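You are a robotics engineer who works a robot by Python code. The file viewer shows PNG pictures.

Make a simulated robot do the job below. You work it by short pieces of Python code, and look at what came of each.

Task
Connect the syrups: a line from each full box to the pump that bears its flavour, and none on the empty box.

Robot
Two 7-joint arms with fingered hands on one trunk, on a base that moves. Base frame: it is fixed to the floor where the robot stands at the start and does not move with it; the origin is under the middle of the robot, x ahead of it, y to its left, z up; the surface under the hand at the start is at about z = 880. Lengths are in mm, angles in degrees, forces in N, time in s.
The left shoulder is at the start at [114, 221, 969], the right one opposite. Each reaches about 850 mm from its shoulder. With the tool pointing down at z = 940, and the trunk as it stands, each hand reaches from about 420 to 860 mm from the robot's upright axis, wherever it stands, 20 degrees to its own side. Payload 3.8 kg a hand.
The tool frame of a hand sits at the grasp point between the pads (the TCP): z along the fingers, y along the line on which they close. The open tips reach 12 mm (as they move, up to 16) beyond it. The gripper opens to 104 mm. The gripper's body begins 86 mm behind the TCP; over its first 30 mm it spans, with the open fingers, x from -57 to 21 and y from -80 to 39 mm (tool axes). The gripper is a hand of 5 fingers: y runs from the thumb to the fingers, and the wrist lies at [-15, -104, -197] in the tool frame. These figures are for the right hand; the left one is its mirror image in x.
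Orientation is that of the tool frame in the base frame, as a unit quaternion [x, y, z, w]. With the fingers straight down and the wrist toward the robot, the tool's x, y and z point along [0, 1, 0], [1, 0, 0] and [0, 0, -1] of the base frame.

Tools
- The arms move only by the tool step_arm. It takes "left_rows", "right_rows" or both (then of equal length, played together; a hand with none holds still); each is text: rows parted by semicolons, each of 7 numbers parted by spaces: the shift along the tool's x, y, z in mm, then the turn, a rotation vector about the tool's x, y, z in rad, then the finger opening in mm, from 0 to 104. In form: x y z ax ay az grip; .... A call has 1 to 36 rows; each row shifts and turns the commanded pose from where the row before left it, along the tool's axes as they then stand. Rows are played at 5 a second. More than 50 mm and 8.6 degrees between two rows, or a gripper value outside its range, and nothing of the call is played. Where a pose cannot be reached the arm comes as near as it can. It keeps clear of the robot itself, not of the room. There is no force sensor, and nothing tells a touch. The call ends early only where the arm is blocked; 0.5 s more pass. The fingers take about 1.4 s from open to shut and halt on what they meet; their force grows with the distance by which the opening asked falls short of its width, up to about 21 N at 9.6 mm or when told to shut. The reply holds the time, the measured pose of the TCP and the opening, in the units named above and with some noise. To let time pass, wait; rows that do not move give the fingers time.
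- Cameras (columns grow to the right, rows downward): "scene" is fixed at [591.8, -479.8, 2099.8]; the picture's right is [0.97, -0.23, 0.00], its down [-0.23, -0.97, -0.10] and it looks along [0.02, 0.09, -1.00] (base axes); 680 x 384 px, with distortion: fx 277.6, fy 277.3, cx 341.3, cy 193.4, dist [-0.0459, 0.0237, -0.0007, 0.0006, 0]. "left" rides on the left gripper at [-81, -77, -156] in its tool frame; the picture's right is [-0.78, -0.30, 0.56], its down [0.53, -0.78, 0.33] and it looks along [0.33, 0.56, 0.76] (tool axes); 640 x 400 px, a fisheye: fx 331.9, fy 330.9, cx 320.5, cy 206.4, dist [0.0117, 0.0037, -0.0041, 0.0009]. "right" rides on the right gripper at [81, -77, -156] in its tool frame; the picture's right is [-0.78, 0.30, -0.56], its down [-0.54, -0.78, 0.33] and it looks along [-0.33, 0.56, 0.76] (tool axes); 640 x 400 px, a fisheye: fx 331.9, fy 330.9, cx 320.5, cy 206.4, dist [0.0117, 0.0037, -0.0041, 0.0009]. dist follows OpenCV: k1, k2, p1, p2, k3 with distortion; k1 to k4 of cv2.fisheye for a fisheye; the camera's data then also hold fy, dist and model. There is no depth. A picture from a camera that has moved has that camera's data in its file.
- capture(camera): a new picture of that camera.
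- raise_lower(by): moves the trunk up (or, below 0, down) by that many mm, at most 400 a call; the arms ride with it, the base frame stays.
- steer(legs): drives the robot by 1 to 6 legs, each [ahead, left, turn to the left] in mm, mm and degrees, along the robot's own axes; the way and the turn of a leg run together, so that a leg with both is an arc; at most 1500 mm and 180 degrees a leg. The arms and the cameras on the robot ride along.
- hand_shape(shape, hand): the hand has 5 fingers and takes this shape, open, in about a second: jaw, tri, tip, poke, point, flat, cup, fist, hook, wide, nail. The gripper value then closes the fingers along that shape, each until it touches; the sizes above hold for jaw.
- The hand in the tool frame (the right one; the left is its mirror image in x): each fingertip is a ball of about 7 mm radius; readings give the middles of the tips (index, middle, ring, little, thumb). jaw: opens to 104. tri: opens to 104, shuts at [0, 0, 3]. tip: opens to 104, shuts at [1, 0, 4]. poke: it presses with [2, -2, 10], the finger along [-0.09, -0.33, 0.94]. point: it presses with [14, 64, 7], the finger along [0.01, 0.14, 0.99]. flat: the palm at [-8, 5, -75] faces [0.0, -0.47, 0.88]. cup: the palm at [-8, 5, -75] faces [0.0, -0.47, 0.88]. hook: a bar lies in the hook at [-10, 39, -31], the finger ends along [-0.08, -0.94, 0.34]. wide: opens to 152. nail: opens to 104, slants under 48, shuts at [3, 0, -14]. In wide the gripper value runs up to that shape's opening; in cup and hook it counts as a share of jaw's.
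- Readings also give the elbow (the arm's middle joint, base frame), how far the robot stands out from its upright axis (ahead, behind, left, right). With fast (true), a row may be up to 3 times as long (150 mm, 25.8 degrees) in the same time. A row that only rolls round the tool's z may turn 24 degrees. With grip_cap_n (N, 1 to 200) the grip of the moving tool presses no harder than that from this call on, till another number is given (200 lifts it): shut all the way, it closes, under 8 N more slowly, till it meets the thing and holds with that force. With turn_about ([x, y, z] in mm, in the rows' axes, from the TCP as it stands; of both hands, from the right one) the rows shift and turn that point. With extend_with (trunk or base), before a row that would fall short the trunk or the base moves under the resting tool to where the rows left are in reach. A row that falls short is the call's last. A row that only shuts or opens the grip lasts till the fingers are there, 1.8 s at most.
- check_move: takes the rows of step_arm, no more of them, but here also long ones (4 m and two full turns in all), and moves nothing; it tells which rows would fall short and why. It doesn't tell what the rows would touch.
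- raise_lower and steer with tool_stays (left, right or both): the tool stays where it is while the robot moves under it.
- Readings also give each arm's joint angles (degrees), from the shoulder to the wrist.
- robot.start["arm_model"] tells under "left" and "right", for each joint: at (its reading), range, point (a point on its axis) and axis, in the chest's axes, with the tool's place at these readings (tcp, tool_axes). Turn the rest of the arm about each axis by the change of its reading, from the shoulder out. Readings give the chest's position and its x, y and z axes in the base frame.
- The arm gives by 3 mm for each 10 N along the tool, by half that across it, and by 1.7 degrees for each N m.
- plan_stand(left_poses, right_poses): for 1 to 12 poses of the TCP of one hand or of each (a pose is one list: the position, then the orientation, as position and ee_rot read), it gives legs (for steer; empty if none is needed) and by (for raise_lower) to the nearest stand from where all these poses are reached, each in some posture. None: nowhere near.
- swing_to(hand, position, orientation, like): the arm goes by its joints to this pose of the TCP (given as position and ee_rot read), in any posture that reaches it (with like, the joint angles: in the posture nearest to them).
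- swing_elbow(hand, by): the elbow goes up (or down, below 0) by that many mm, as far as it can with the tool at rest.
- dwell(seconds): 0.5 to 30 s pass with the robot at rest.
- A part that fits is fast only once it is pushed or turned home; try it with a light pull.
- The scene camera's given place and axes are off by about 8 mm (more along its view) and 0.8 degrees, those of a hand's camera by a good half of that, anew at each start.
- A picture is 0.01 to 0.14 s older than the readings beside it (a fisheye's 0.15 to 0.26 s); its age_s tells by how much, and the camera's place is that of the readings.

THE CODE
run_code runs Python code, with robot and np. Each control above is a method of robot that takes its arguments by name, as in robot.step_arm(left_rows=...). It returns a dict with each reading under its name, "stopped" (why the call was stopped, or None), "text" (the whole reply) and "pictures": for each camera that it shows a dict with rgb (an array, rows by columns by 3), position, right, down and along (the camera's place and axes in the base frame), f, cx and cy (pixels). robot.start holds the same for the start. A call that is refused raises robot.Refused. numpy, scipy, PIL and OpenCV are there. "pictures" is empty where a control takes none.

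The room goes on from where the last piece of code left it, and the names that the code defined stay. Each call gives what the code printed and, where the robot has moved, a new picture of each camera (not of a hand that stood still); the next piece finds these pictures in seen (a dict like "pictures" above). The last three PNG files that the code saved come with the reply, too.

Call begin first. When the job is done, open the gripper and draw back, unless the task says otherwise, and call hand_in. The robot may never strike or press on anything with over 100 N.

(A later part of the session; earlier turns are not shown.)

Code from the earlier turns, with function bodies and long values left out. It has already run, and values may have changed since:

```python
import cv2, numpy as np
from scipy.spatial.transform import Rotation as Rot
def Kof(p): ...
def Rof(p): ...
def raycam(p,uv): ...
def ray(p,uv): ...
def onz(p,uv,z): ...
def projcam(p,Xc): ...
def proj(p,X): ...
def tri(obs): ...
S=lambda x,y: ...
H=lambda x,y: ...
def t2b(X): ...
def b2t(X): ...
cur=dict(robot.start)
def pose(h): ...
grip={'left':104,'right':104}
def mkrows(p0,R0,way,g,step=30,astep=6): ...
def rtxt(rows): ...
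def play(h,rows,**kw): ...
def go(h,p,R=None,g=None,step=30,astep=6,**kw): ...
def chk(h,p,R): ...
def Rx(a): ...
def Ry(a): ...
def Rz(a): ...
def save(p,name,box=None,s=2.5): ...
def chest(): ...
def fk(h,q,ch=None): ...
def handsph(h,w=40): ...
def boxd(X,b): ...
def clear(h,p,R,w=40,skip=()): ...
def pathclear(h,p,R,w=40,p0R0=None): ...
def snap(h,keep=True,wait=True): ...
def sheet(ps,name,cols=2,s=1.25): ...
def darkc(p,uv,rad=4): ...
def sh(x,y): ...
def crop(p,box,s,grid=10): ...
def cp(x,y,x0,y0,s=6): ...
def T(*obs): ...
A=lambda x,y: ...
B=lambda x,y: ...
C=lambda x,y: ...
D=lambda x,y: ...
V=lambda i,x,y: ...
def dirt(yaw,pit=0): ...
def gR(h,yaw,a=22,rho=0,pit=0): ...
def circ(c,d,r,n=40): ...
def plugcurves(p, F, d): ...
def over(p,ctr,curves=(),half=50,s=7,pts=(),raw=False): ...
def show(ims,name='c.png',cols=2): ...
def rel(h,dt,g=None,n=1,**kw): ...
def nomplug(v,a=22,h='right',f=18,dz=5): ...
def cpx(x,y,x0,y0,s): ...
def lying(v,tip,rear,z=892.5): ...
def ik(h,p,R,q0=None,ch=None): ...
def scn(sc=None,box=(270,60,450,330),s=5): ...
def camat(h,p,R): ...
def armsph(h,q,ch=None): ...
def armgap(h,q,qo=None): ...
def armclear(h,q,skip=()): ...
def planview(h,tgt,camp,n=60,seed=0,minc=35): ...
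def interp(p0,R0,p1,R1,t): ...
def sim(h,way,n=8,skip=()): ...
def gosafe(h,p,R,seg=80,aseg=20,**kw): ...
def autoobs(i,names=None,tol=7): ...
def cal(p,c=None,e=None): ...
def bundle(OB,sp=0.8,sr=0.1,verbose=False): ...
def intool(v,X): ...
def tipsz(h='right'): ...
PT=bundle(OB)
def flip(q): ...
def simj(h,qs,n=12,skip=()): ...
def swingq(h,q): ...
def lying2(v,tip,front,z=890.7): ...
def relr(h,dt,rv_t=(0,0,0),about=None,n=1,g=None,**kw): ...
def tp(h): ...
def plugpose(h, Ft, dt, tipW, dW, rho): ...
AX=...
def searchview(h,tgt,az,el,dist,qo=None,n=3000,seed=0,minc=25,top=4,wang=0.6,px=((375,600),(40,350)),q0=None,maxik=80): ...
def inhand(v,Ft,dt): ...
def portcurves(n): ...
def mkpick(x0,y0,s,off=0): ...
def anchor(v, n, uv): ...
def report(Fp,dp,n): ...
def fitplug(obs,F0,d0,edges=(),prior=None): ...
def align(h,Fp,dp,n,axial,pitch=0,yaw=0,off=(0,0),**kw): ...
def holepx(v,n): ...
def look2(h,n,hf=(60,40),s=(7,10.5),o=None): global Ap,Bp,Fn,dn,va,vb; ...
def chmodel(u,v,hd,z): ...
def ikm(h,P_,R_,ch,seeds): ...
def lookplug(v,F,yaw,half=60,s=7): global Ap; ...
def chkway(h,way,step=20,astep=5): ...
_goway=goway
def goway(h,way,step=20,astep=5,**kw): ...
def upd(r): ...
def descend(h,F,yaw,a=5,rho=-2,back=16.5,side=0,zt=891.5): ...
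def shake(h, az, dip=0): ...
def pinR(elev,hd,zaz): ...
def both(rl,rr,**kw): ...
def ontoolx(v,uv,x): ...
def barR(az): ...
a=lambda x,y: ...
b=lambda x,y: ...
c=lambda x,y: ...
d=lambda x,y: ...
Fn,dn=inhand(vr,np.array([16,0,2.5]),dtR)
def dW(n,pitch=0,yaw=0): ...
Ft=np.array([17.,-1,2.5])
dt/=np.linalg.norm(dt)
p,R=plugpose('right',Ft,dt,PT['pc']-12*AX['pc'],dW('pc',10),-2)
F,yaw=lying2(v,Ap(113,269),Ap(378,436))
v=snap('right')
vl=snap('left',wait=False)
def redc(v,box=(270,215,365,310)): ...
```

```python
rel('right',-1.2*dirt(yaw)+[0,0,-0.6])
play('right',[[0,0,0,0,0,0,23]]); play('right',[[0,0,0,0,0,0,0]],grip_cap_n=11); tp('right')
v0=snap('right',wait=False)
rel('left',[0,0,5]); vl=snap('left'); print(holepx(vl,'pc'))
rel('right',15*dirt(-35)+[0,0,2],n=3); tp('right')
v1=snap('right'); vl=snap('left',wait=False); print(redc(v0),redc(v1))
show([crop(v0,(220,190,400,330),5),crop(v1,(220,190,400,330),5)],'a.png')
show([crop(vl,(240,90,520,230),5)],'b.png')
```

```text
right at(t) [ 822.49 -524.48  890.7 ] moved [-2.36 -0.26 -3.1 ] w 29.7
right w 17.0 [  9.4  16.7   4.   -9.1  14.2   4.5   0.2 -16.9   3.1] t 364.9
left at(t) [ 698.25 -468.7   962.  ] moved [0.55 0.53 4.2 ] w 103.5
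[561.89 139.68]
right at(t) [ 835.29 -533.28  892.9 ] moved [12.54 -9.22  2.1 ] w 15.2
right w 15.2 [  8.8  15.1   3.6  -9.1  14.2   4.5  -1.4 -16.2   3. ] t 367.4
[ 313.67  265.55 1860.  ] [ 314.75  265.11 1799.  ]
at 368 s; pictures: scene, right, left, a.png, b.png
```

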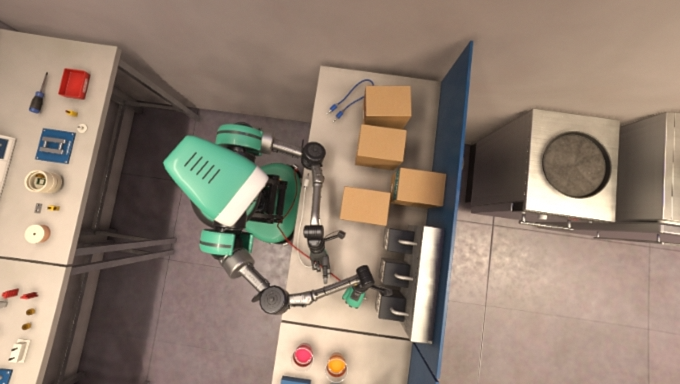

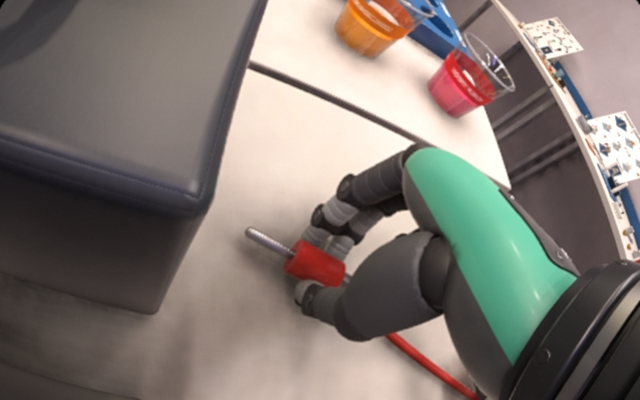

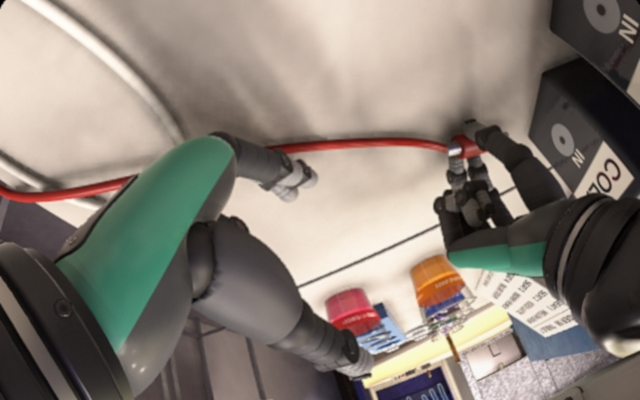

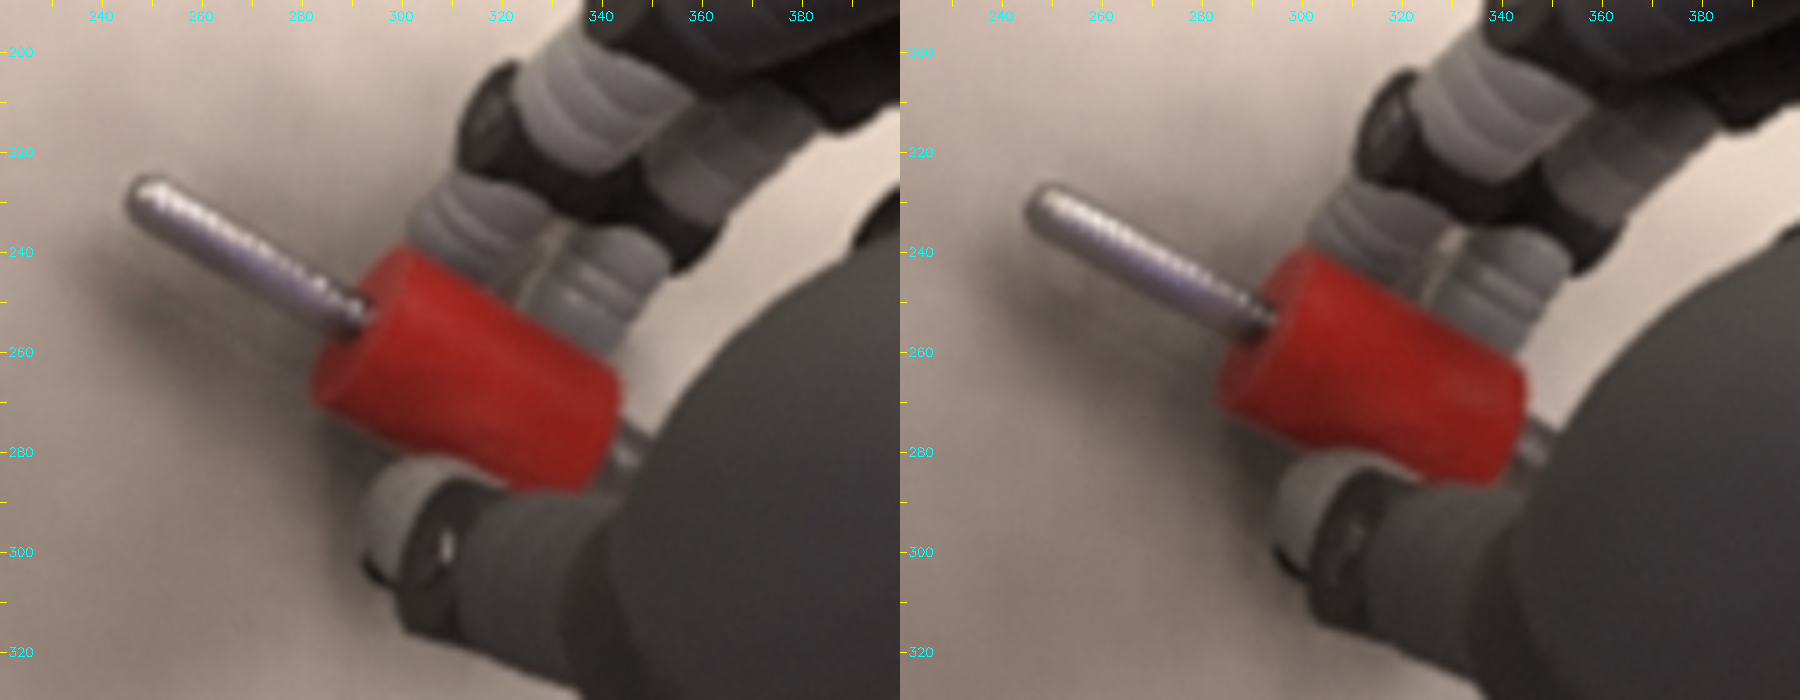

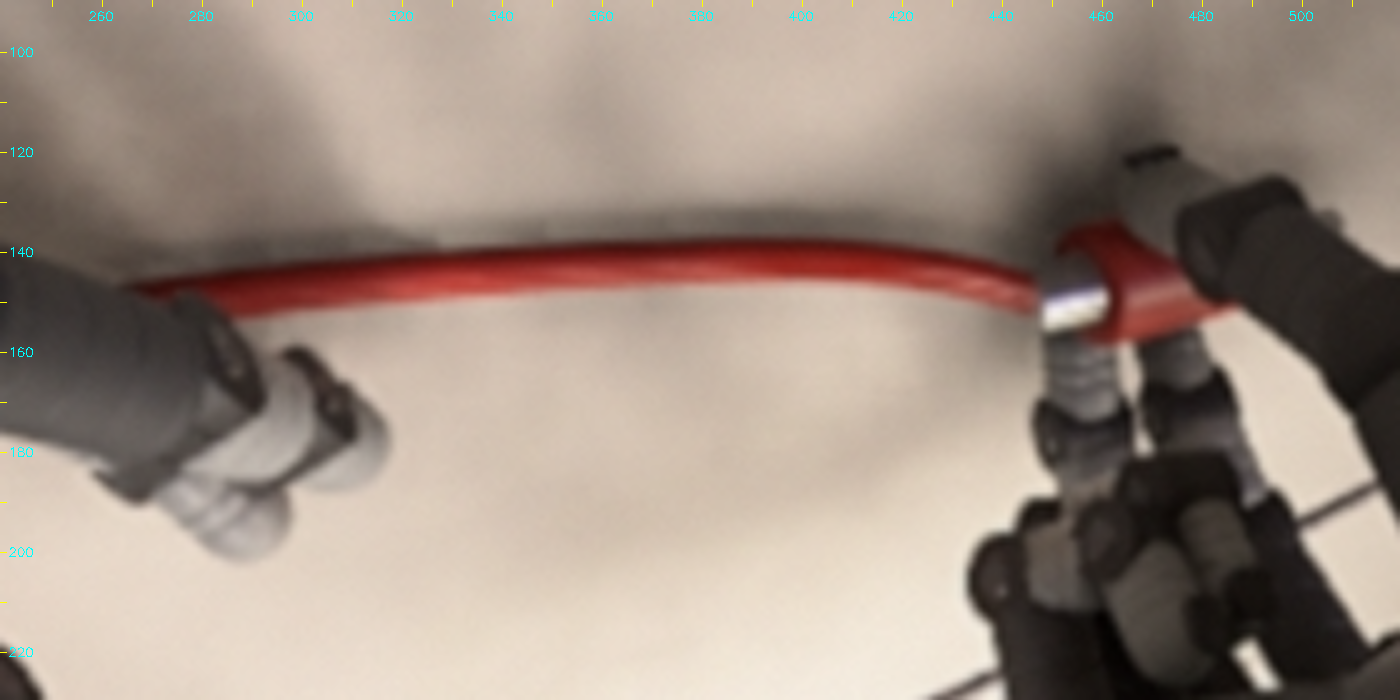

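```python
Ft=np.array([16.5,-1,2.0]); dt=np.array([1,-0.03,0.07]); dt/=np.linalg.norm(dt)
p,R=plugpose('right',Ft,dt,PT['pc']-12*AX['pc'],dW('pc',10),-2)
_goway('right',[(p,R)],step=8,astep=4); tp('right')
look2('right','pc',hf=(70,40),s=(6,10.5))
```

```text
right at [ 857.43 -535.71  916.6 ] err [ 0.15  1.02 -1.38] ang 0.31 elbow [ 504.52 -568.99 1110.5 ] q [133.4, 45.2, -115.5, 80.3, 69.8, -98.5, 126.5]
right w 15.5 [  8.8  15.1   3.6  -9.1  14.2   4.5   0.2 -15.8   3.4] t 369.4
crop origin 203 171 scale 6
crop origin 494 109 scale 10.5
at 370 s; pictures: scene, right, c.png, d.png
```

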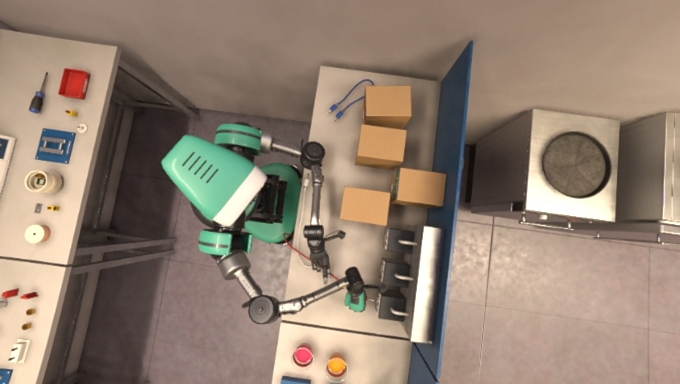

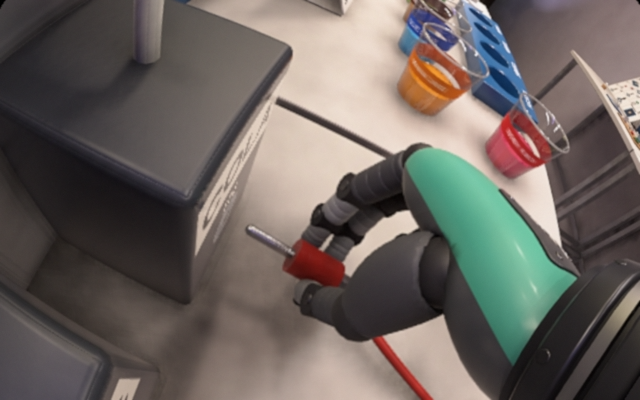

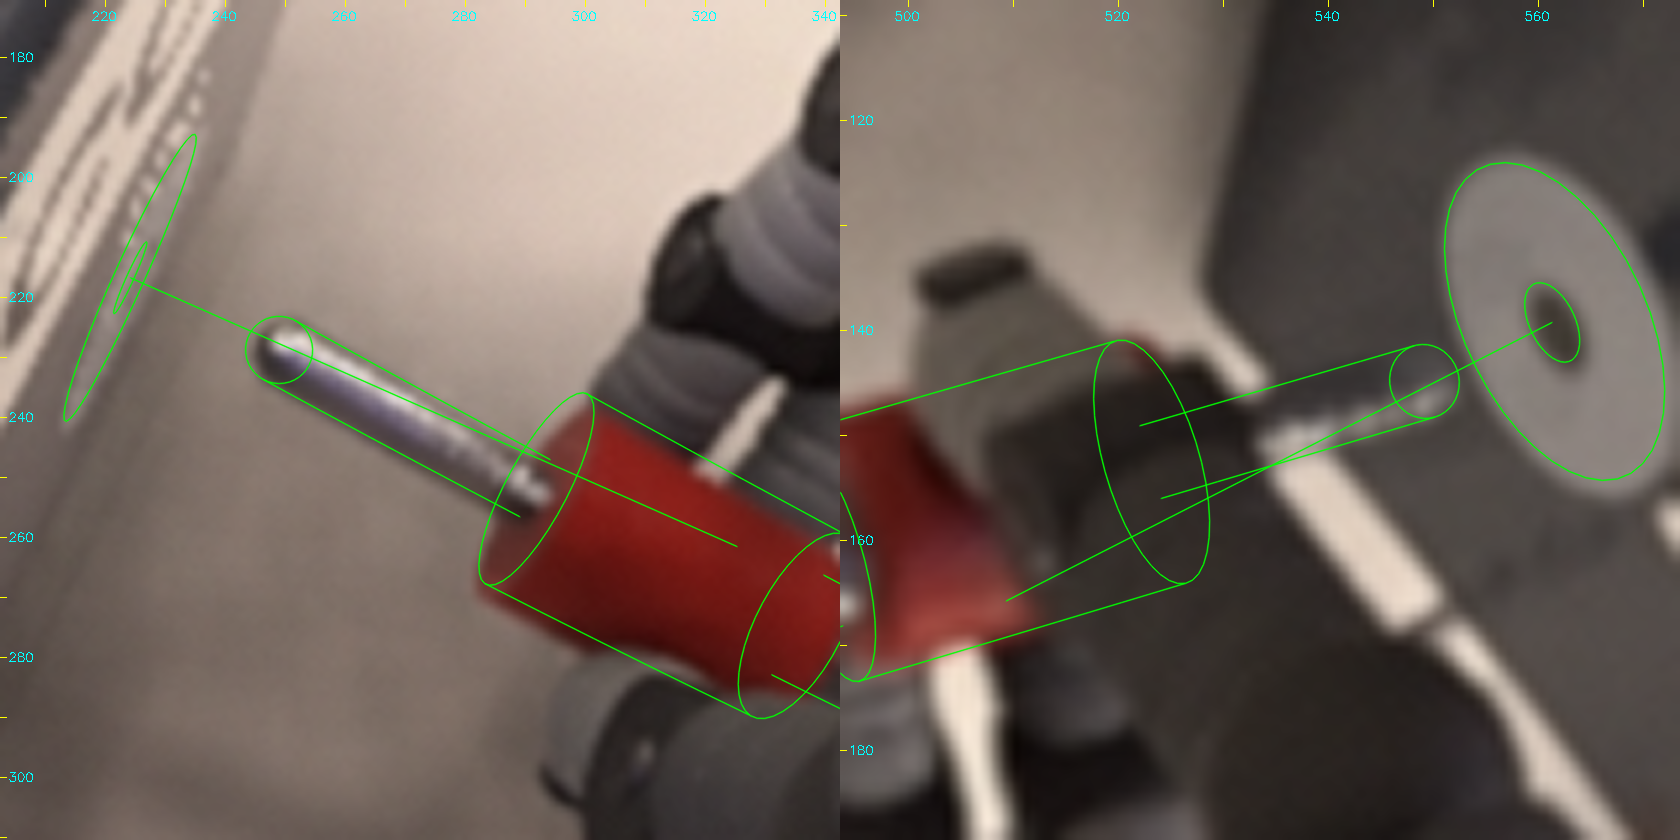

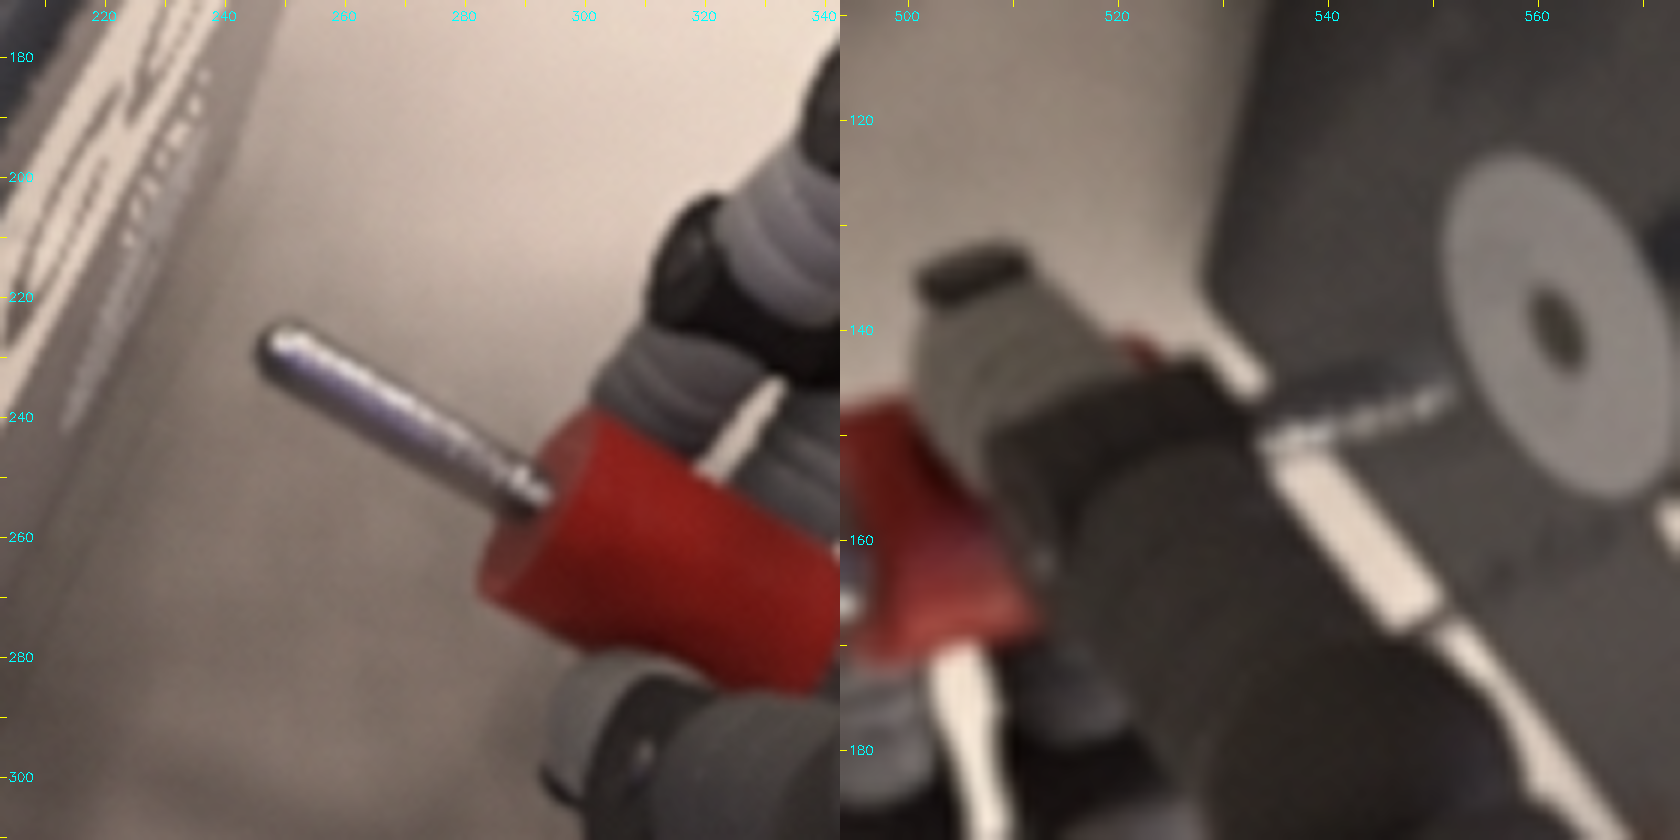

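```python
A=anchor(va,'pc',Ap(133,280)); B=anchor(vb,'pc',Bp(1558,333))
Fp,dp=fitplug([(A,27,Ap(283,349)),(A,0,Ap(534,502)),(B,27,Bp(1423,386))],Fn,dn,edges=[(B,10,Bp(870,403)),(B,10,Bp(960,650)),(B,3,Bp(1280,385)),(A,10,Ap(520,620)),(A,10,Ap(700,466))])
report(Fp,dp,'pc'); print(intool(va,Fp),va['tR'].T@dp)
show([over(A,Fp+12*dp,plugcurves(cal(A),Fp,dp)+portcurves('pc'),half=70,s=6),over(B,Fp+12*dp,plugcurves(cal(B),Fp,dp)+portcurves('pc'),half=40,s=10.5)])
```

```text
right anchor shift [ 0.36 -0.08  0.08]
left anchor shift [-0.07  0.42 -0.96]
res px [-0.1  0.3 -0.1 -0.2 -0.2  0.2  0.3  0.1  0.3  0.3  1.4]
tip (axial,left,up) [-11.79  -0.8   -1.16] yaw -3.6 pitch 8.7 front [-41.39   1.05  -5.71]
[16.32 -1.97  2.45] [1.   0.03 0.09]
crop origin 203 173 scale 6
crop origin 495 109 scale 10.5
at 370 s; pictures: c.png
```

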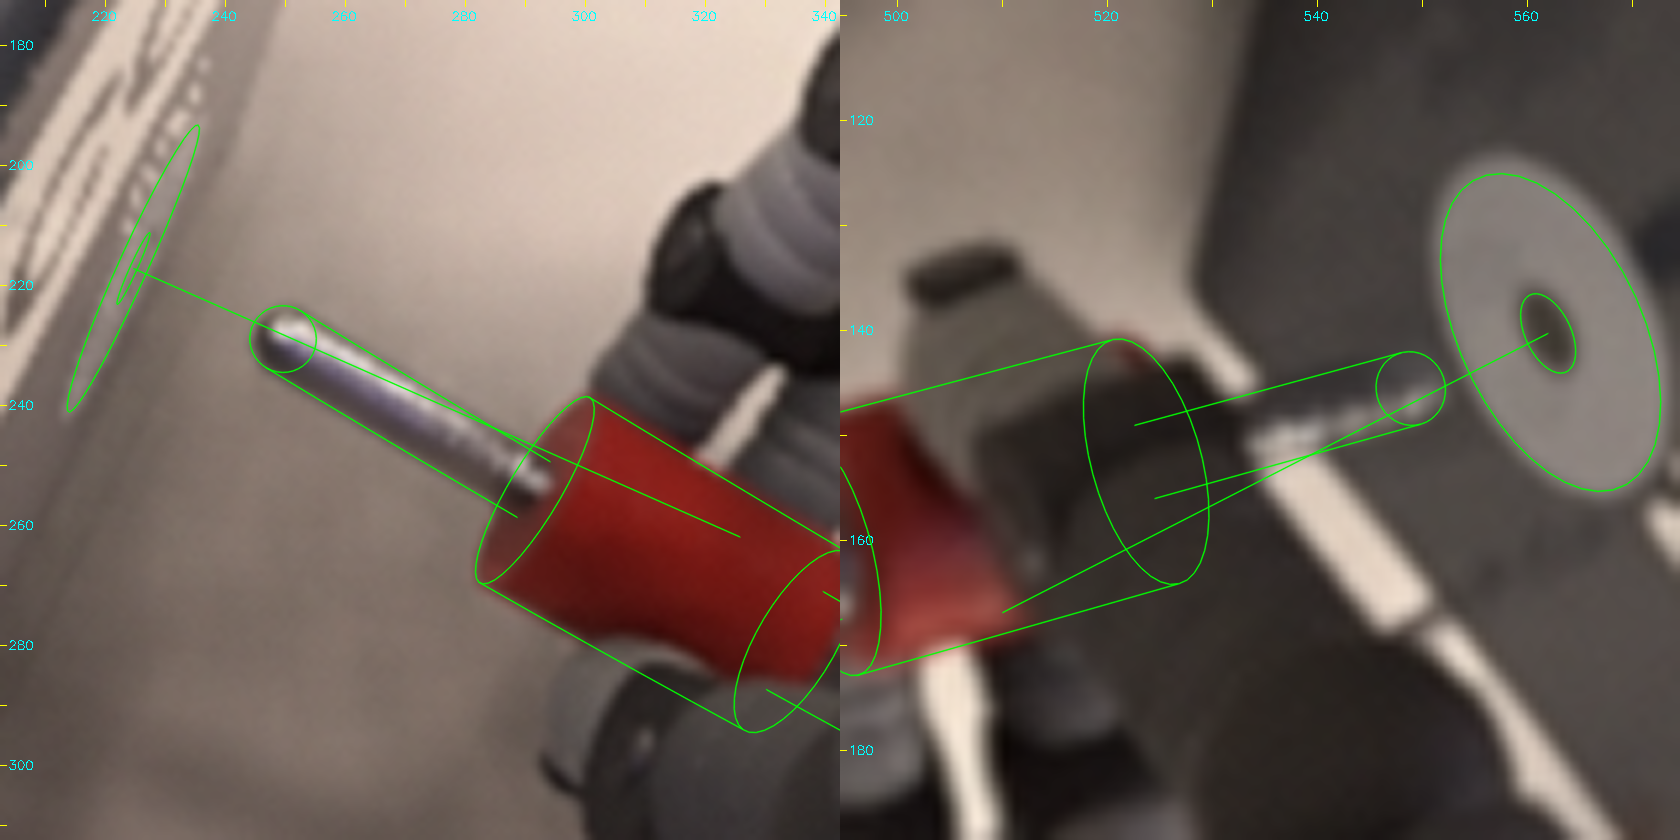

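```python
Ft,dt=intool(va,Fp),va['tR'].T@dp
ax=b2t(AX['pc']); lat=np.cross([0,0,1],ax)
p,R=pose('right')
rows=[list(R.T@t2b(d))+[0,0,0,0] for d in (4*ax+0.8*lat+np.array([0,0,1.16]),4*ax,3*ax,2.5*ax,2.3*ax)]
play('right',rows); tp('right')
look2('right','pc',hf=(70,40),s=(6,10.5)); report(Fn,dn,'pc')
```

```text
right w 15.3 [  8.8  15.1   3.6  -7.3  15.3   4.2   0.2 -15.8   3.4] t 374.8
crop origin 203 175 scale 6
crop origin 506 101 scale 10.5
tip (axial,left,up) [ 3.06 -0.83 -1.46] yaw -3.6 pitch 8.7 front [-26.53   1.01  -6.01]
at 376 s; pictures: scene, right, c.png, d.png
```

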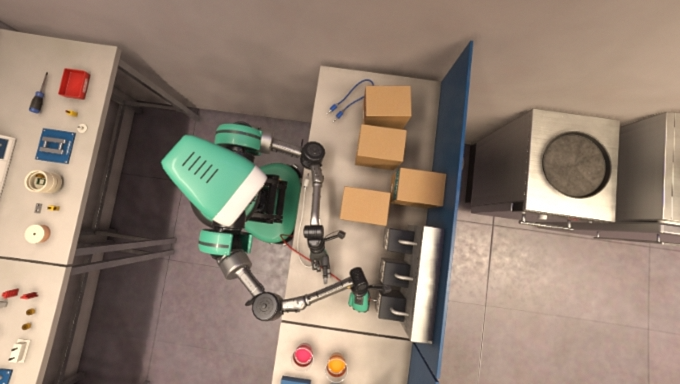

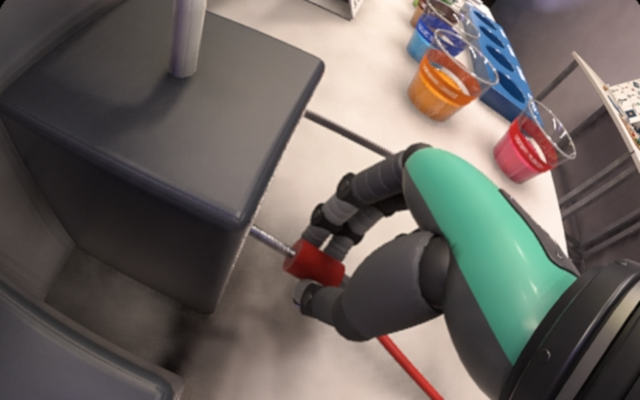

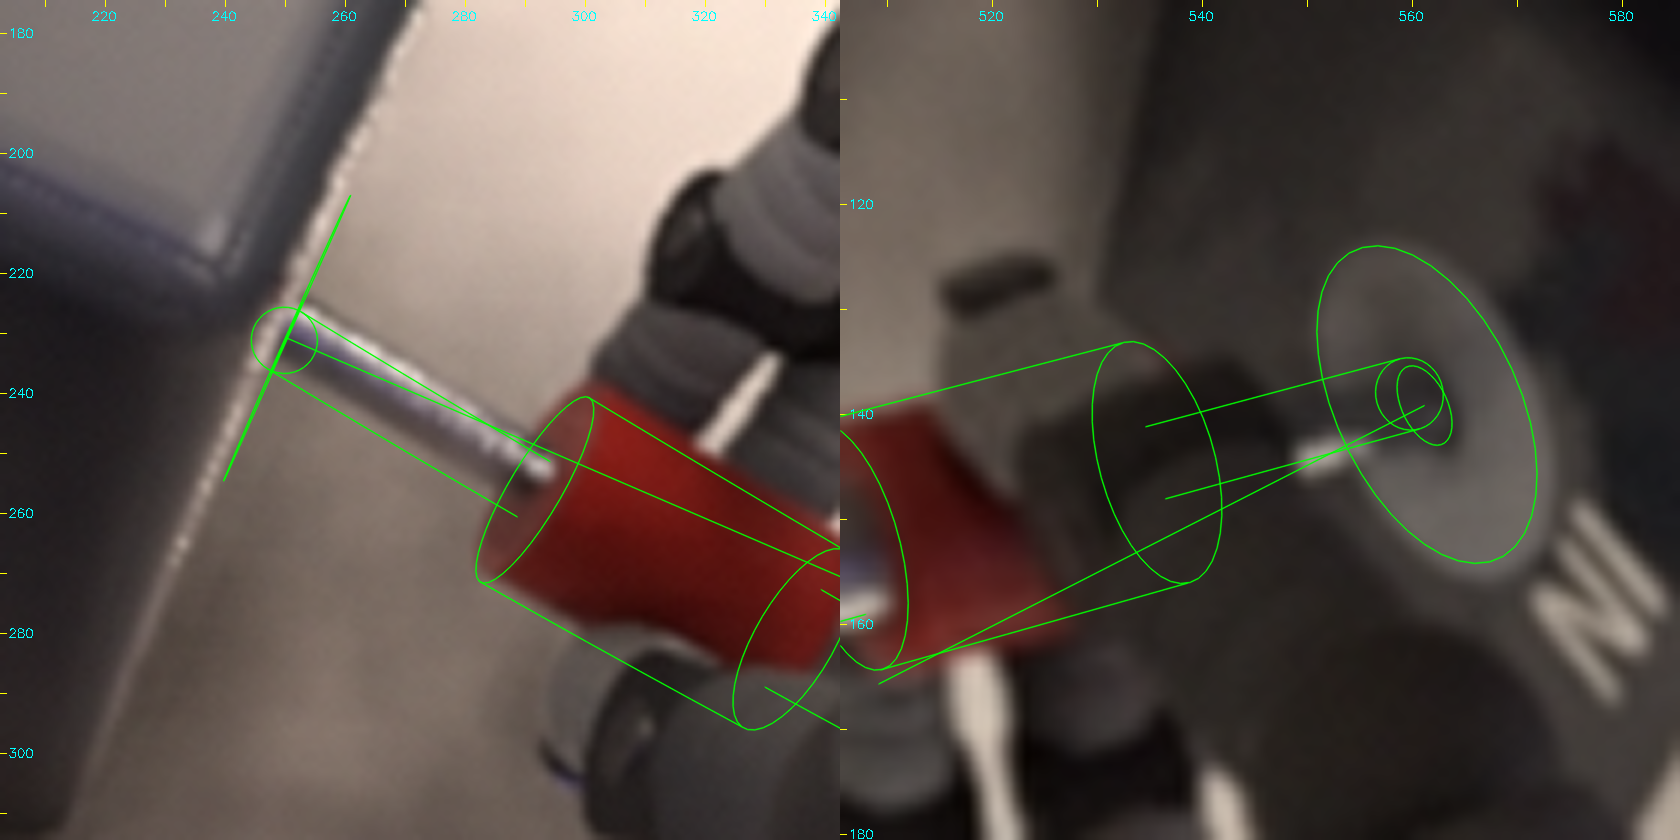

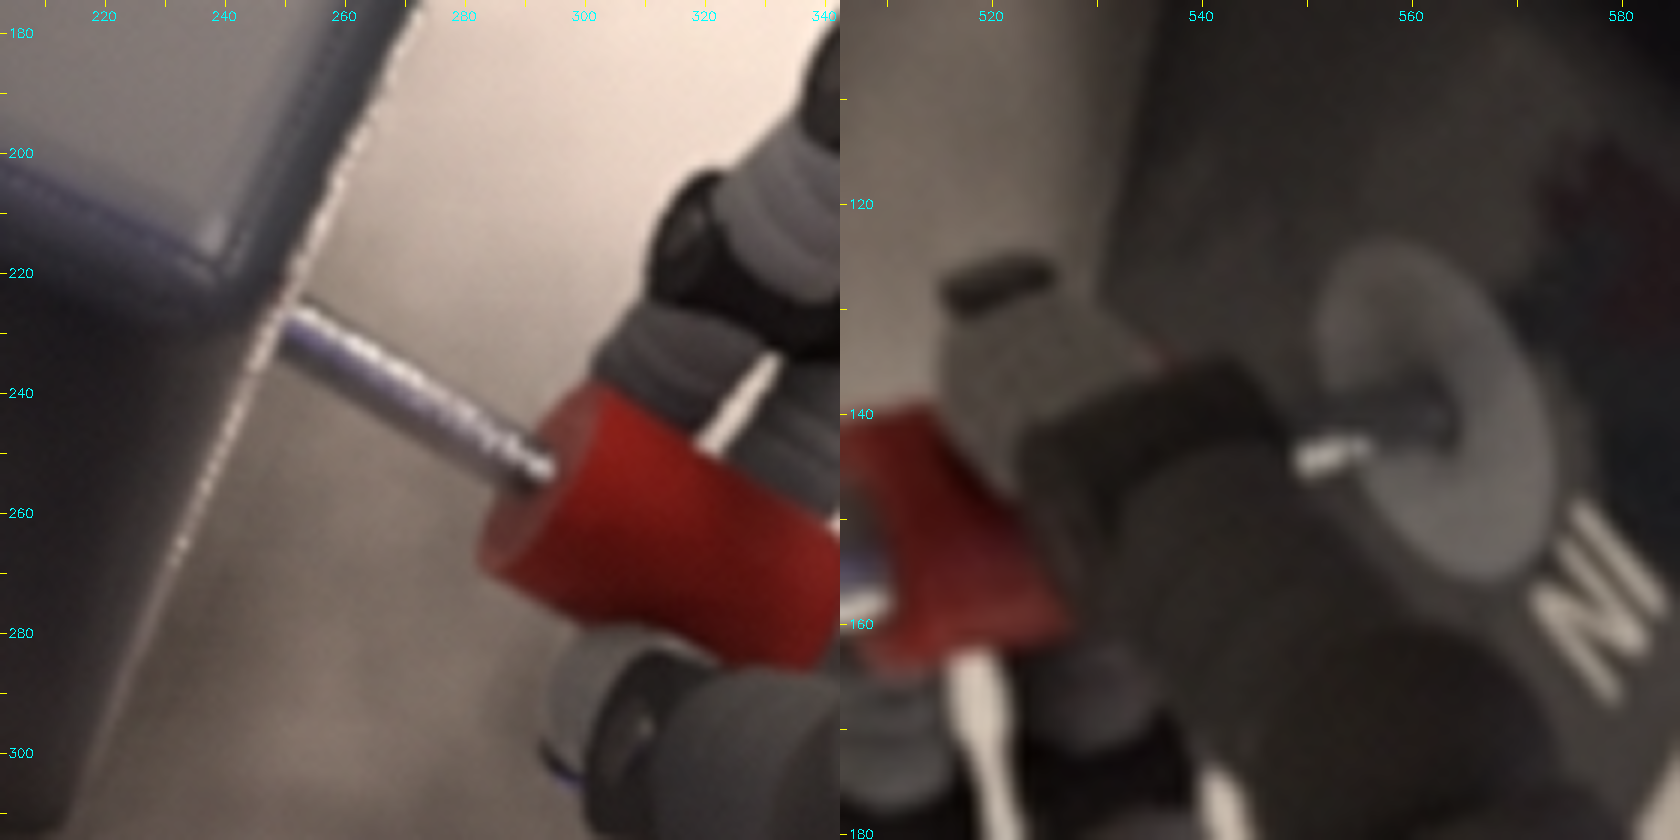

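```python
def levelpush(h,n,dp,ax0,ax1,ax2,pitch=1,step=4):
    # tip is assumed on the axis at depth ax0; turn about it while going to ax1, then straight on to ax2
    p,R=pose(h); tip=PT[n]+ax0*AX[n]; dR=Rot.align_vectors([dW(n,pitch)],[dp])[0].as_matrix()
    p1=PT[n]+ax1*AX[n]+dR@(p-tip); p2=p1+(ax2-ax1)*AX[n]
    play(h,mkrows(p,R,[(p1,dR@R),(p2,dR@R)],grip[h],step,2.6)); print('err',b2t(pose(h)[0]-p2)); tp(h)
levelpush('right','pc',dn,3,7,22)
look2('right','pc',hf=(70,40),s=(6,10.5)); report(Fn,dn,'pc')
```

```text
err [-2.29  1.03  1.95]
right w 16.1 [  8.8  15.1   3.6  -8.9  15.3   4.4  -1.9 -15.9   2.9] t 380.9
crop origin 202 173 scale 6
crop origin 523 96 scale 10.5
tip (axial,left,up) [19.94  0.09  0.5 ] yaw -0.1 pitch 1.0 front [-10.05   0.15  -0.03]
at 382 s; pictures: scene, right, left, c.png, d.png
```

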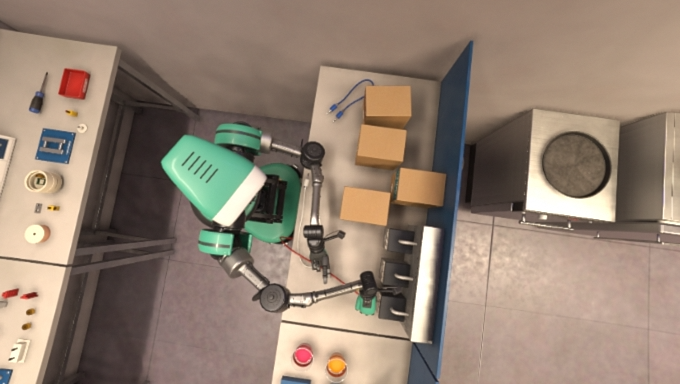

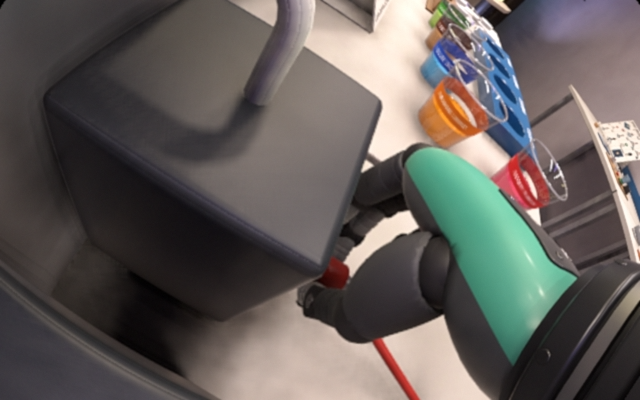

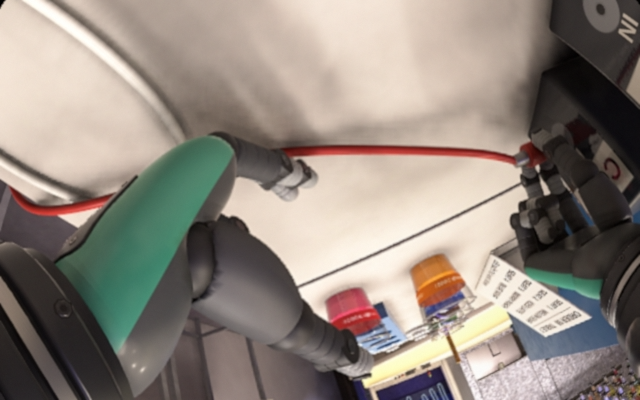

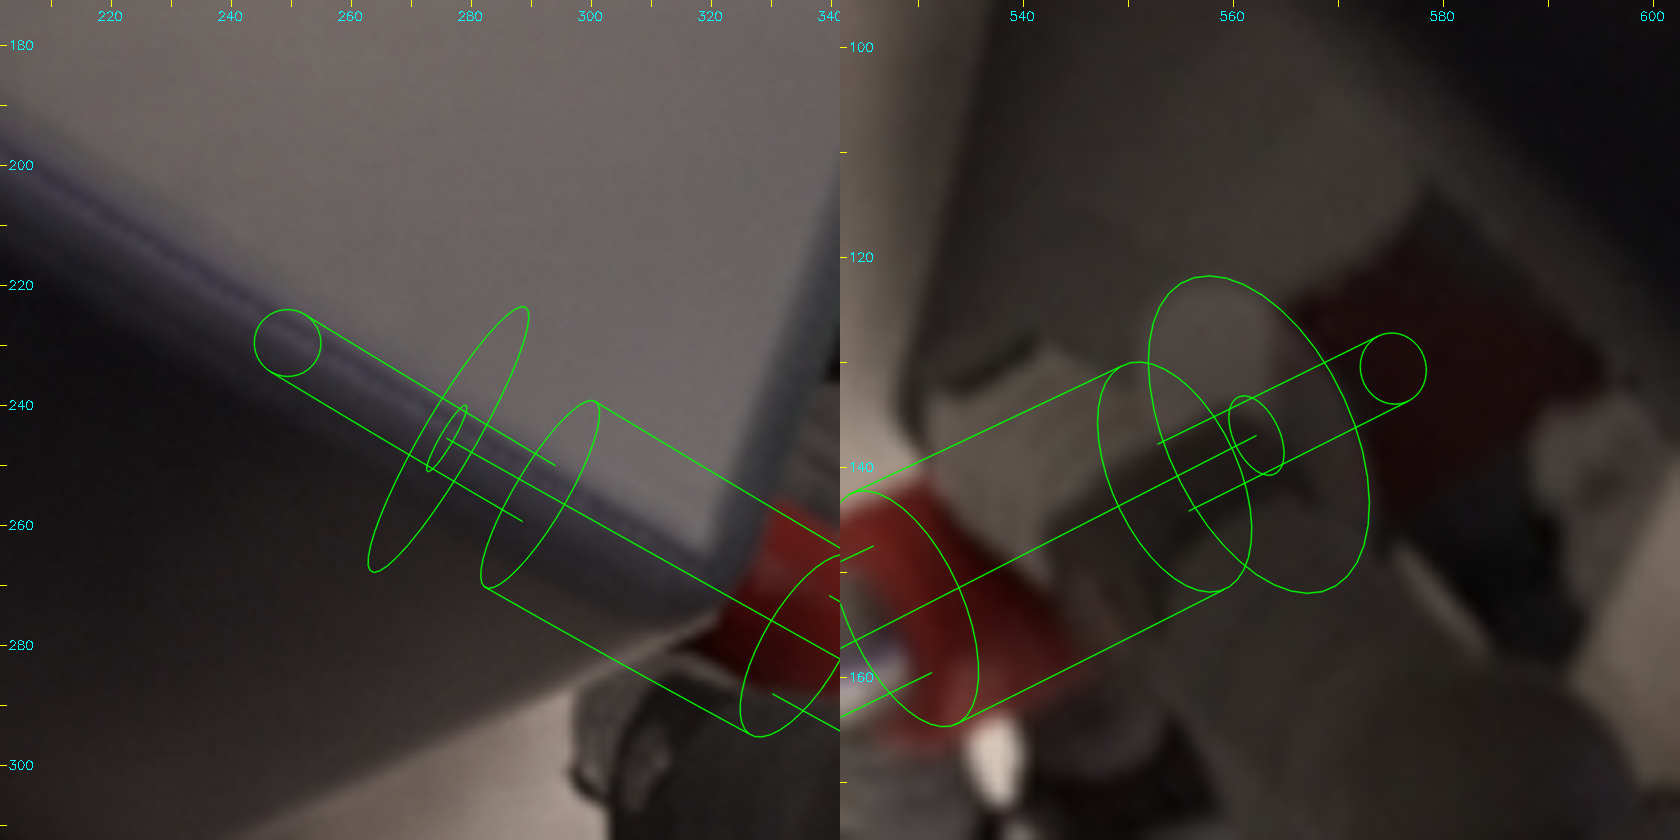

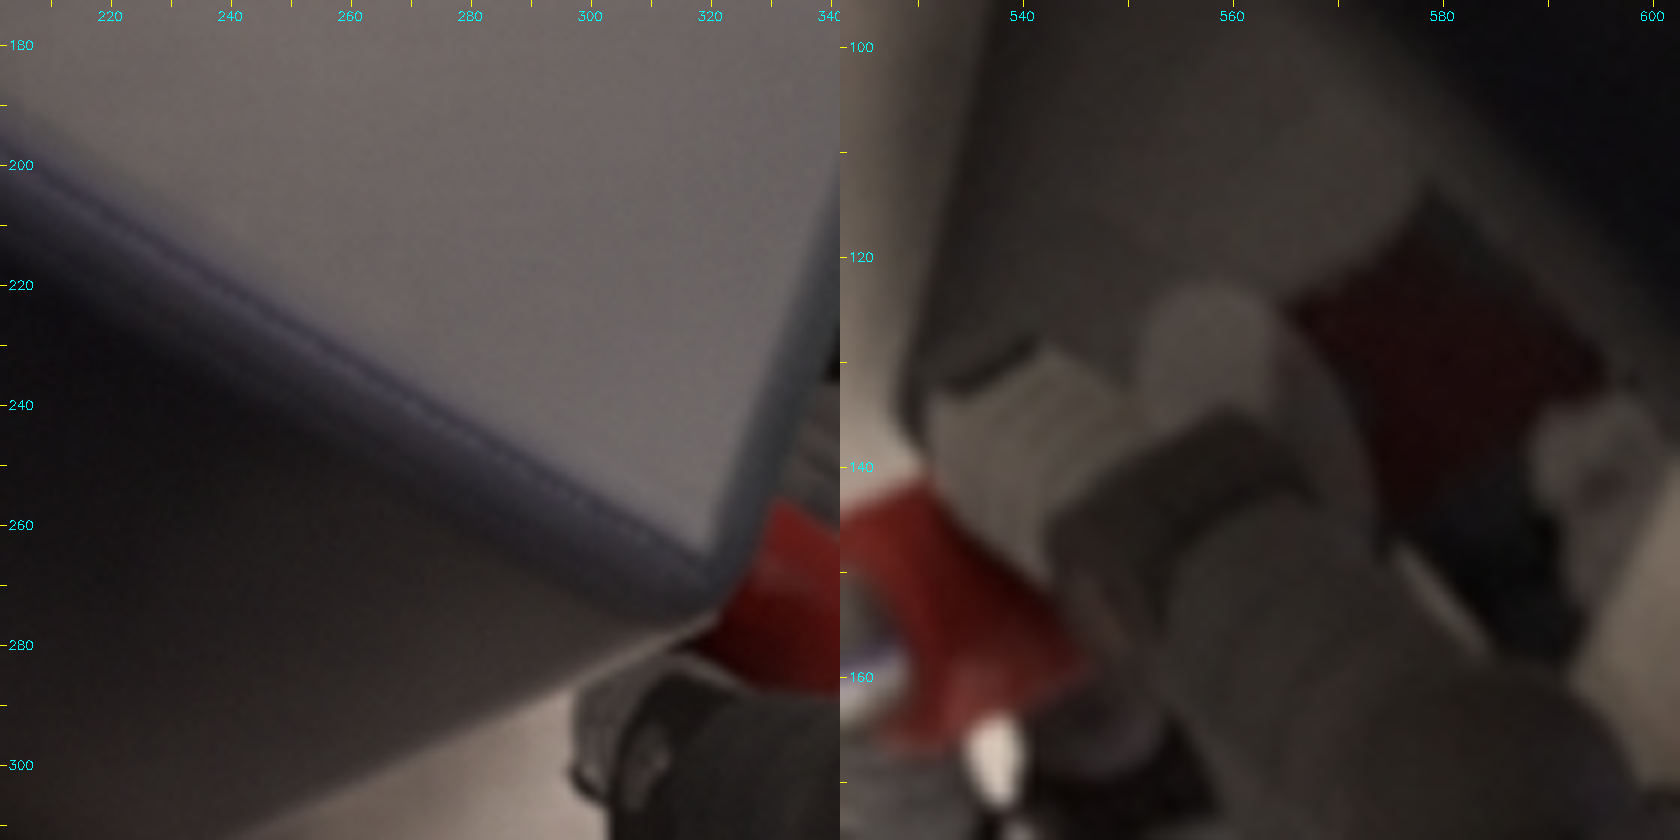

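```python
rel('right',6*ax,n=3,grip_cap_n=14); tp('right')
look2('right','pc',hf=(70,40),s=(6,10.5)); report(Fn,dn,'pc')
```

```text
right at(t) [ 893.57 -539.72  927.  ] moved [ 4.72 -0.86  1.1 ] w 14.7
right w 14.7 [  7.8  14.    2.4  -9.1  13.6   4.   -0.6 -16.    2.7] t 386.0
crop origin 204 172 scale 6
crop origin 527 94 scale 10.5
tip (axial,left,up) [24.9  -0.84  1.32] yaw -0.2 pitch 0.7 front [-5.1  -0.71  0.97]
at 387 s; pictures: scene, right, left, c.png, d.png
```

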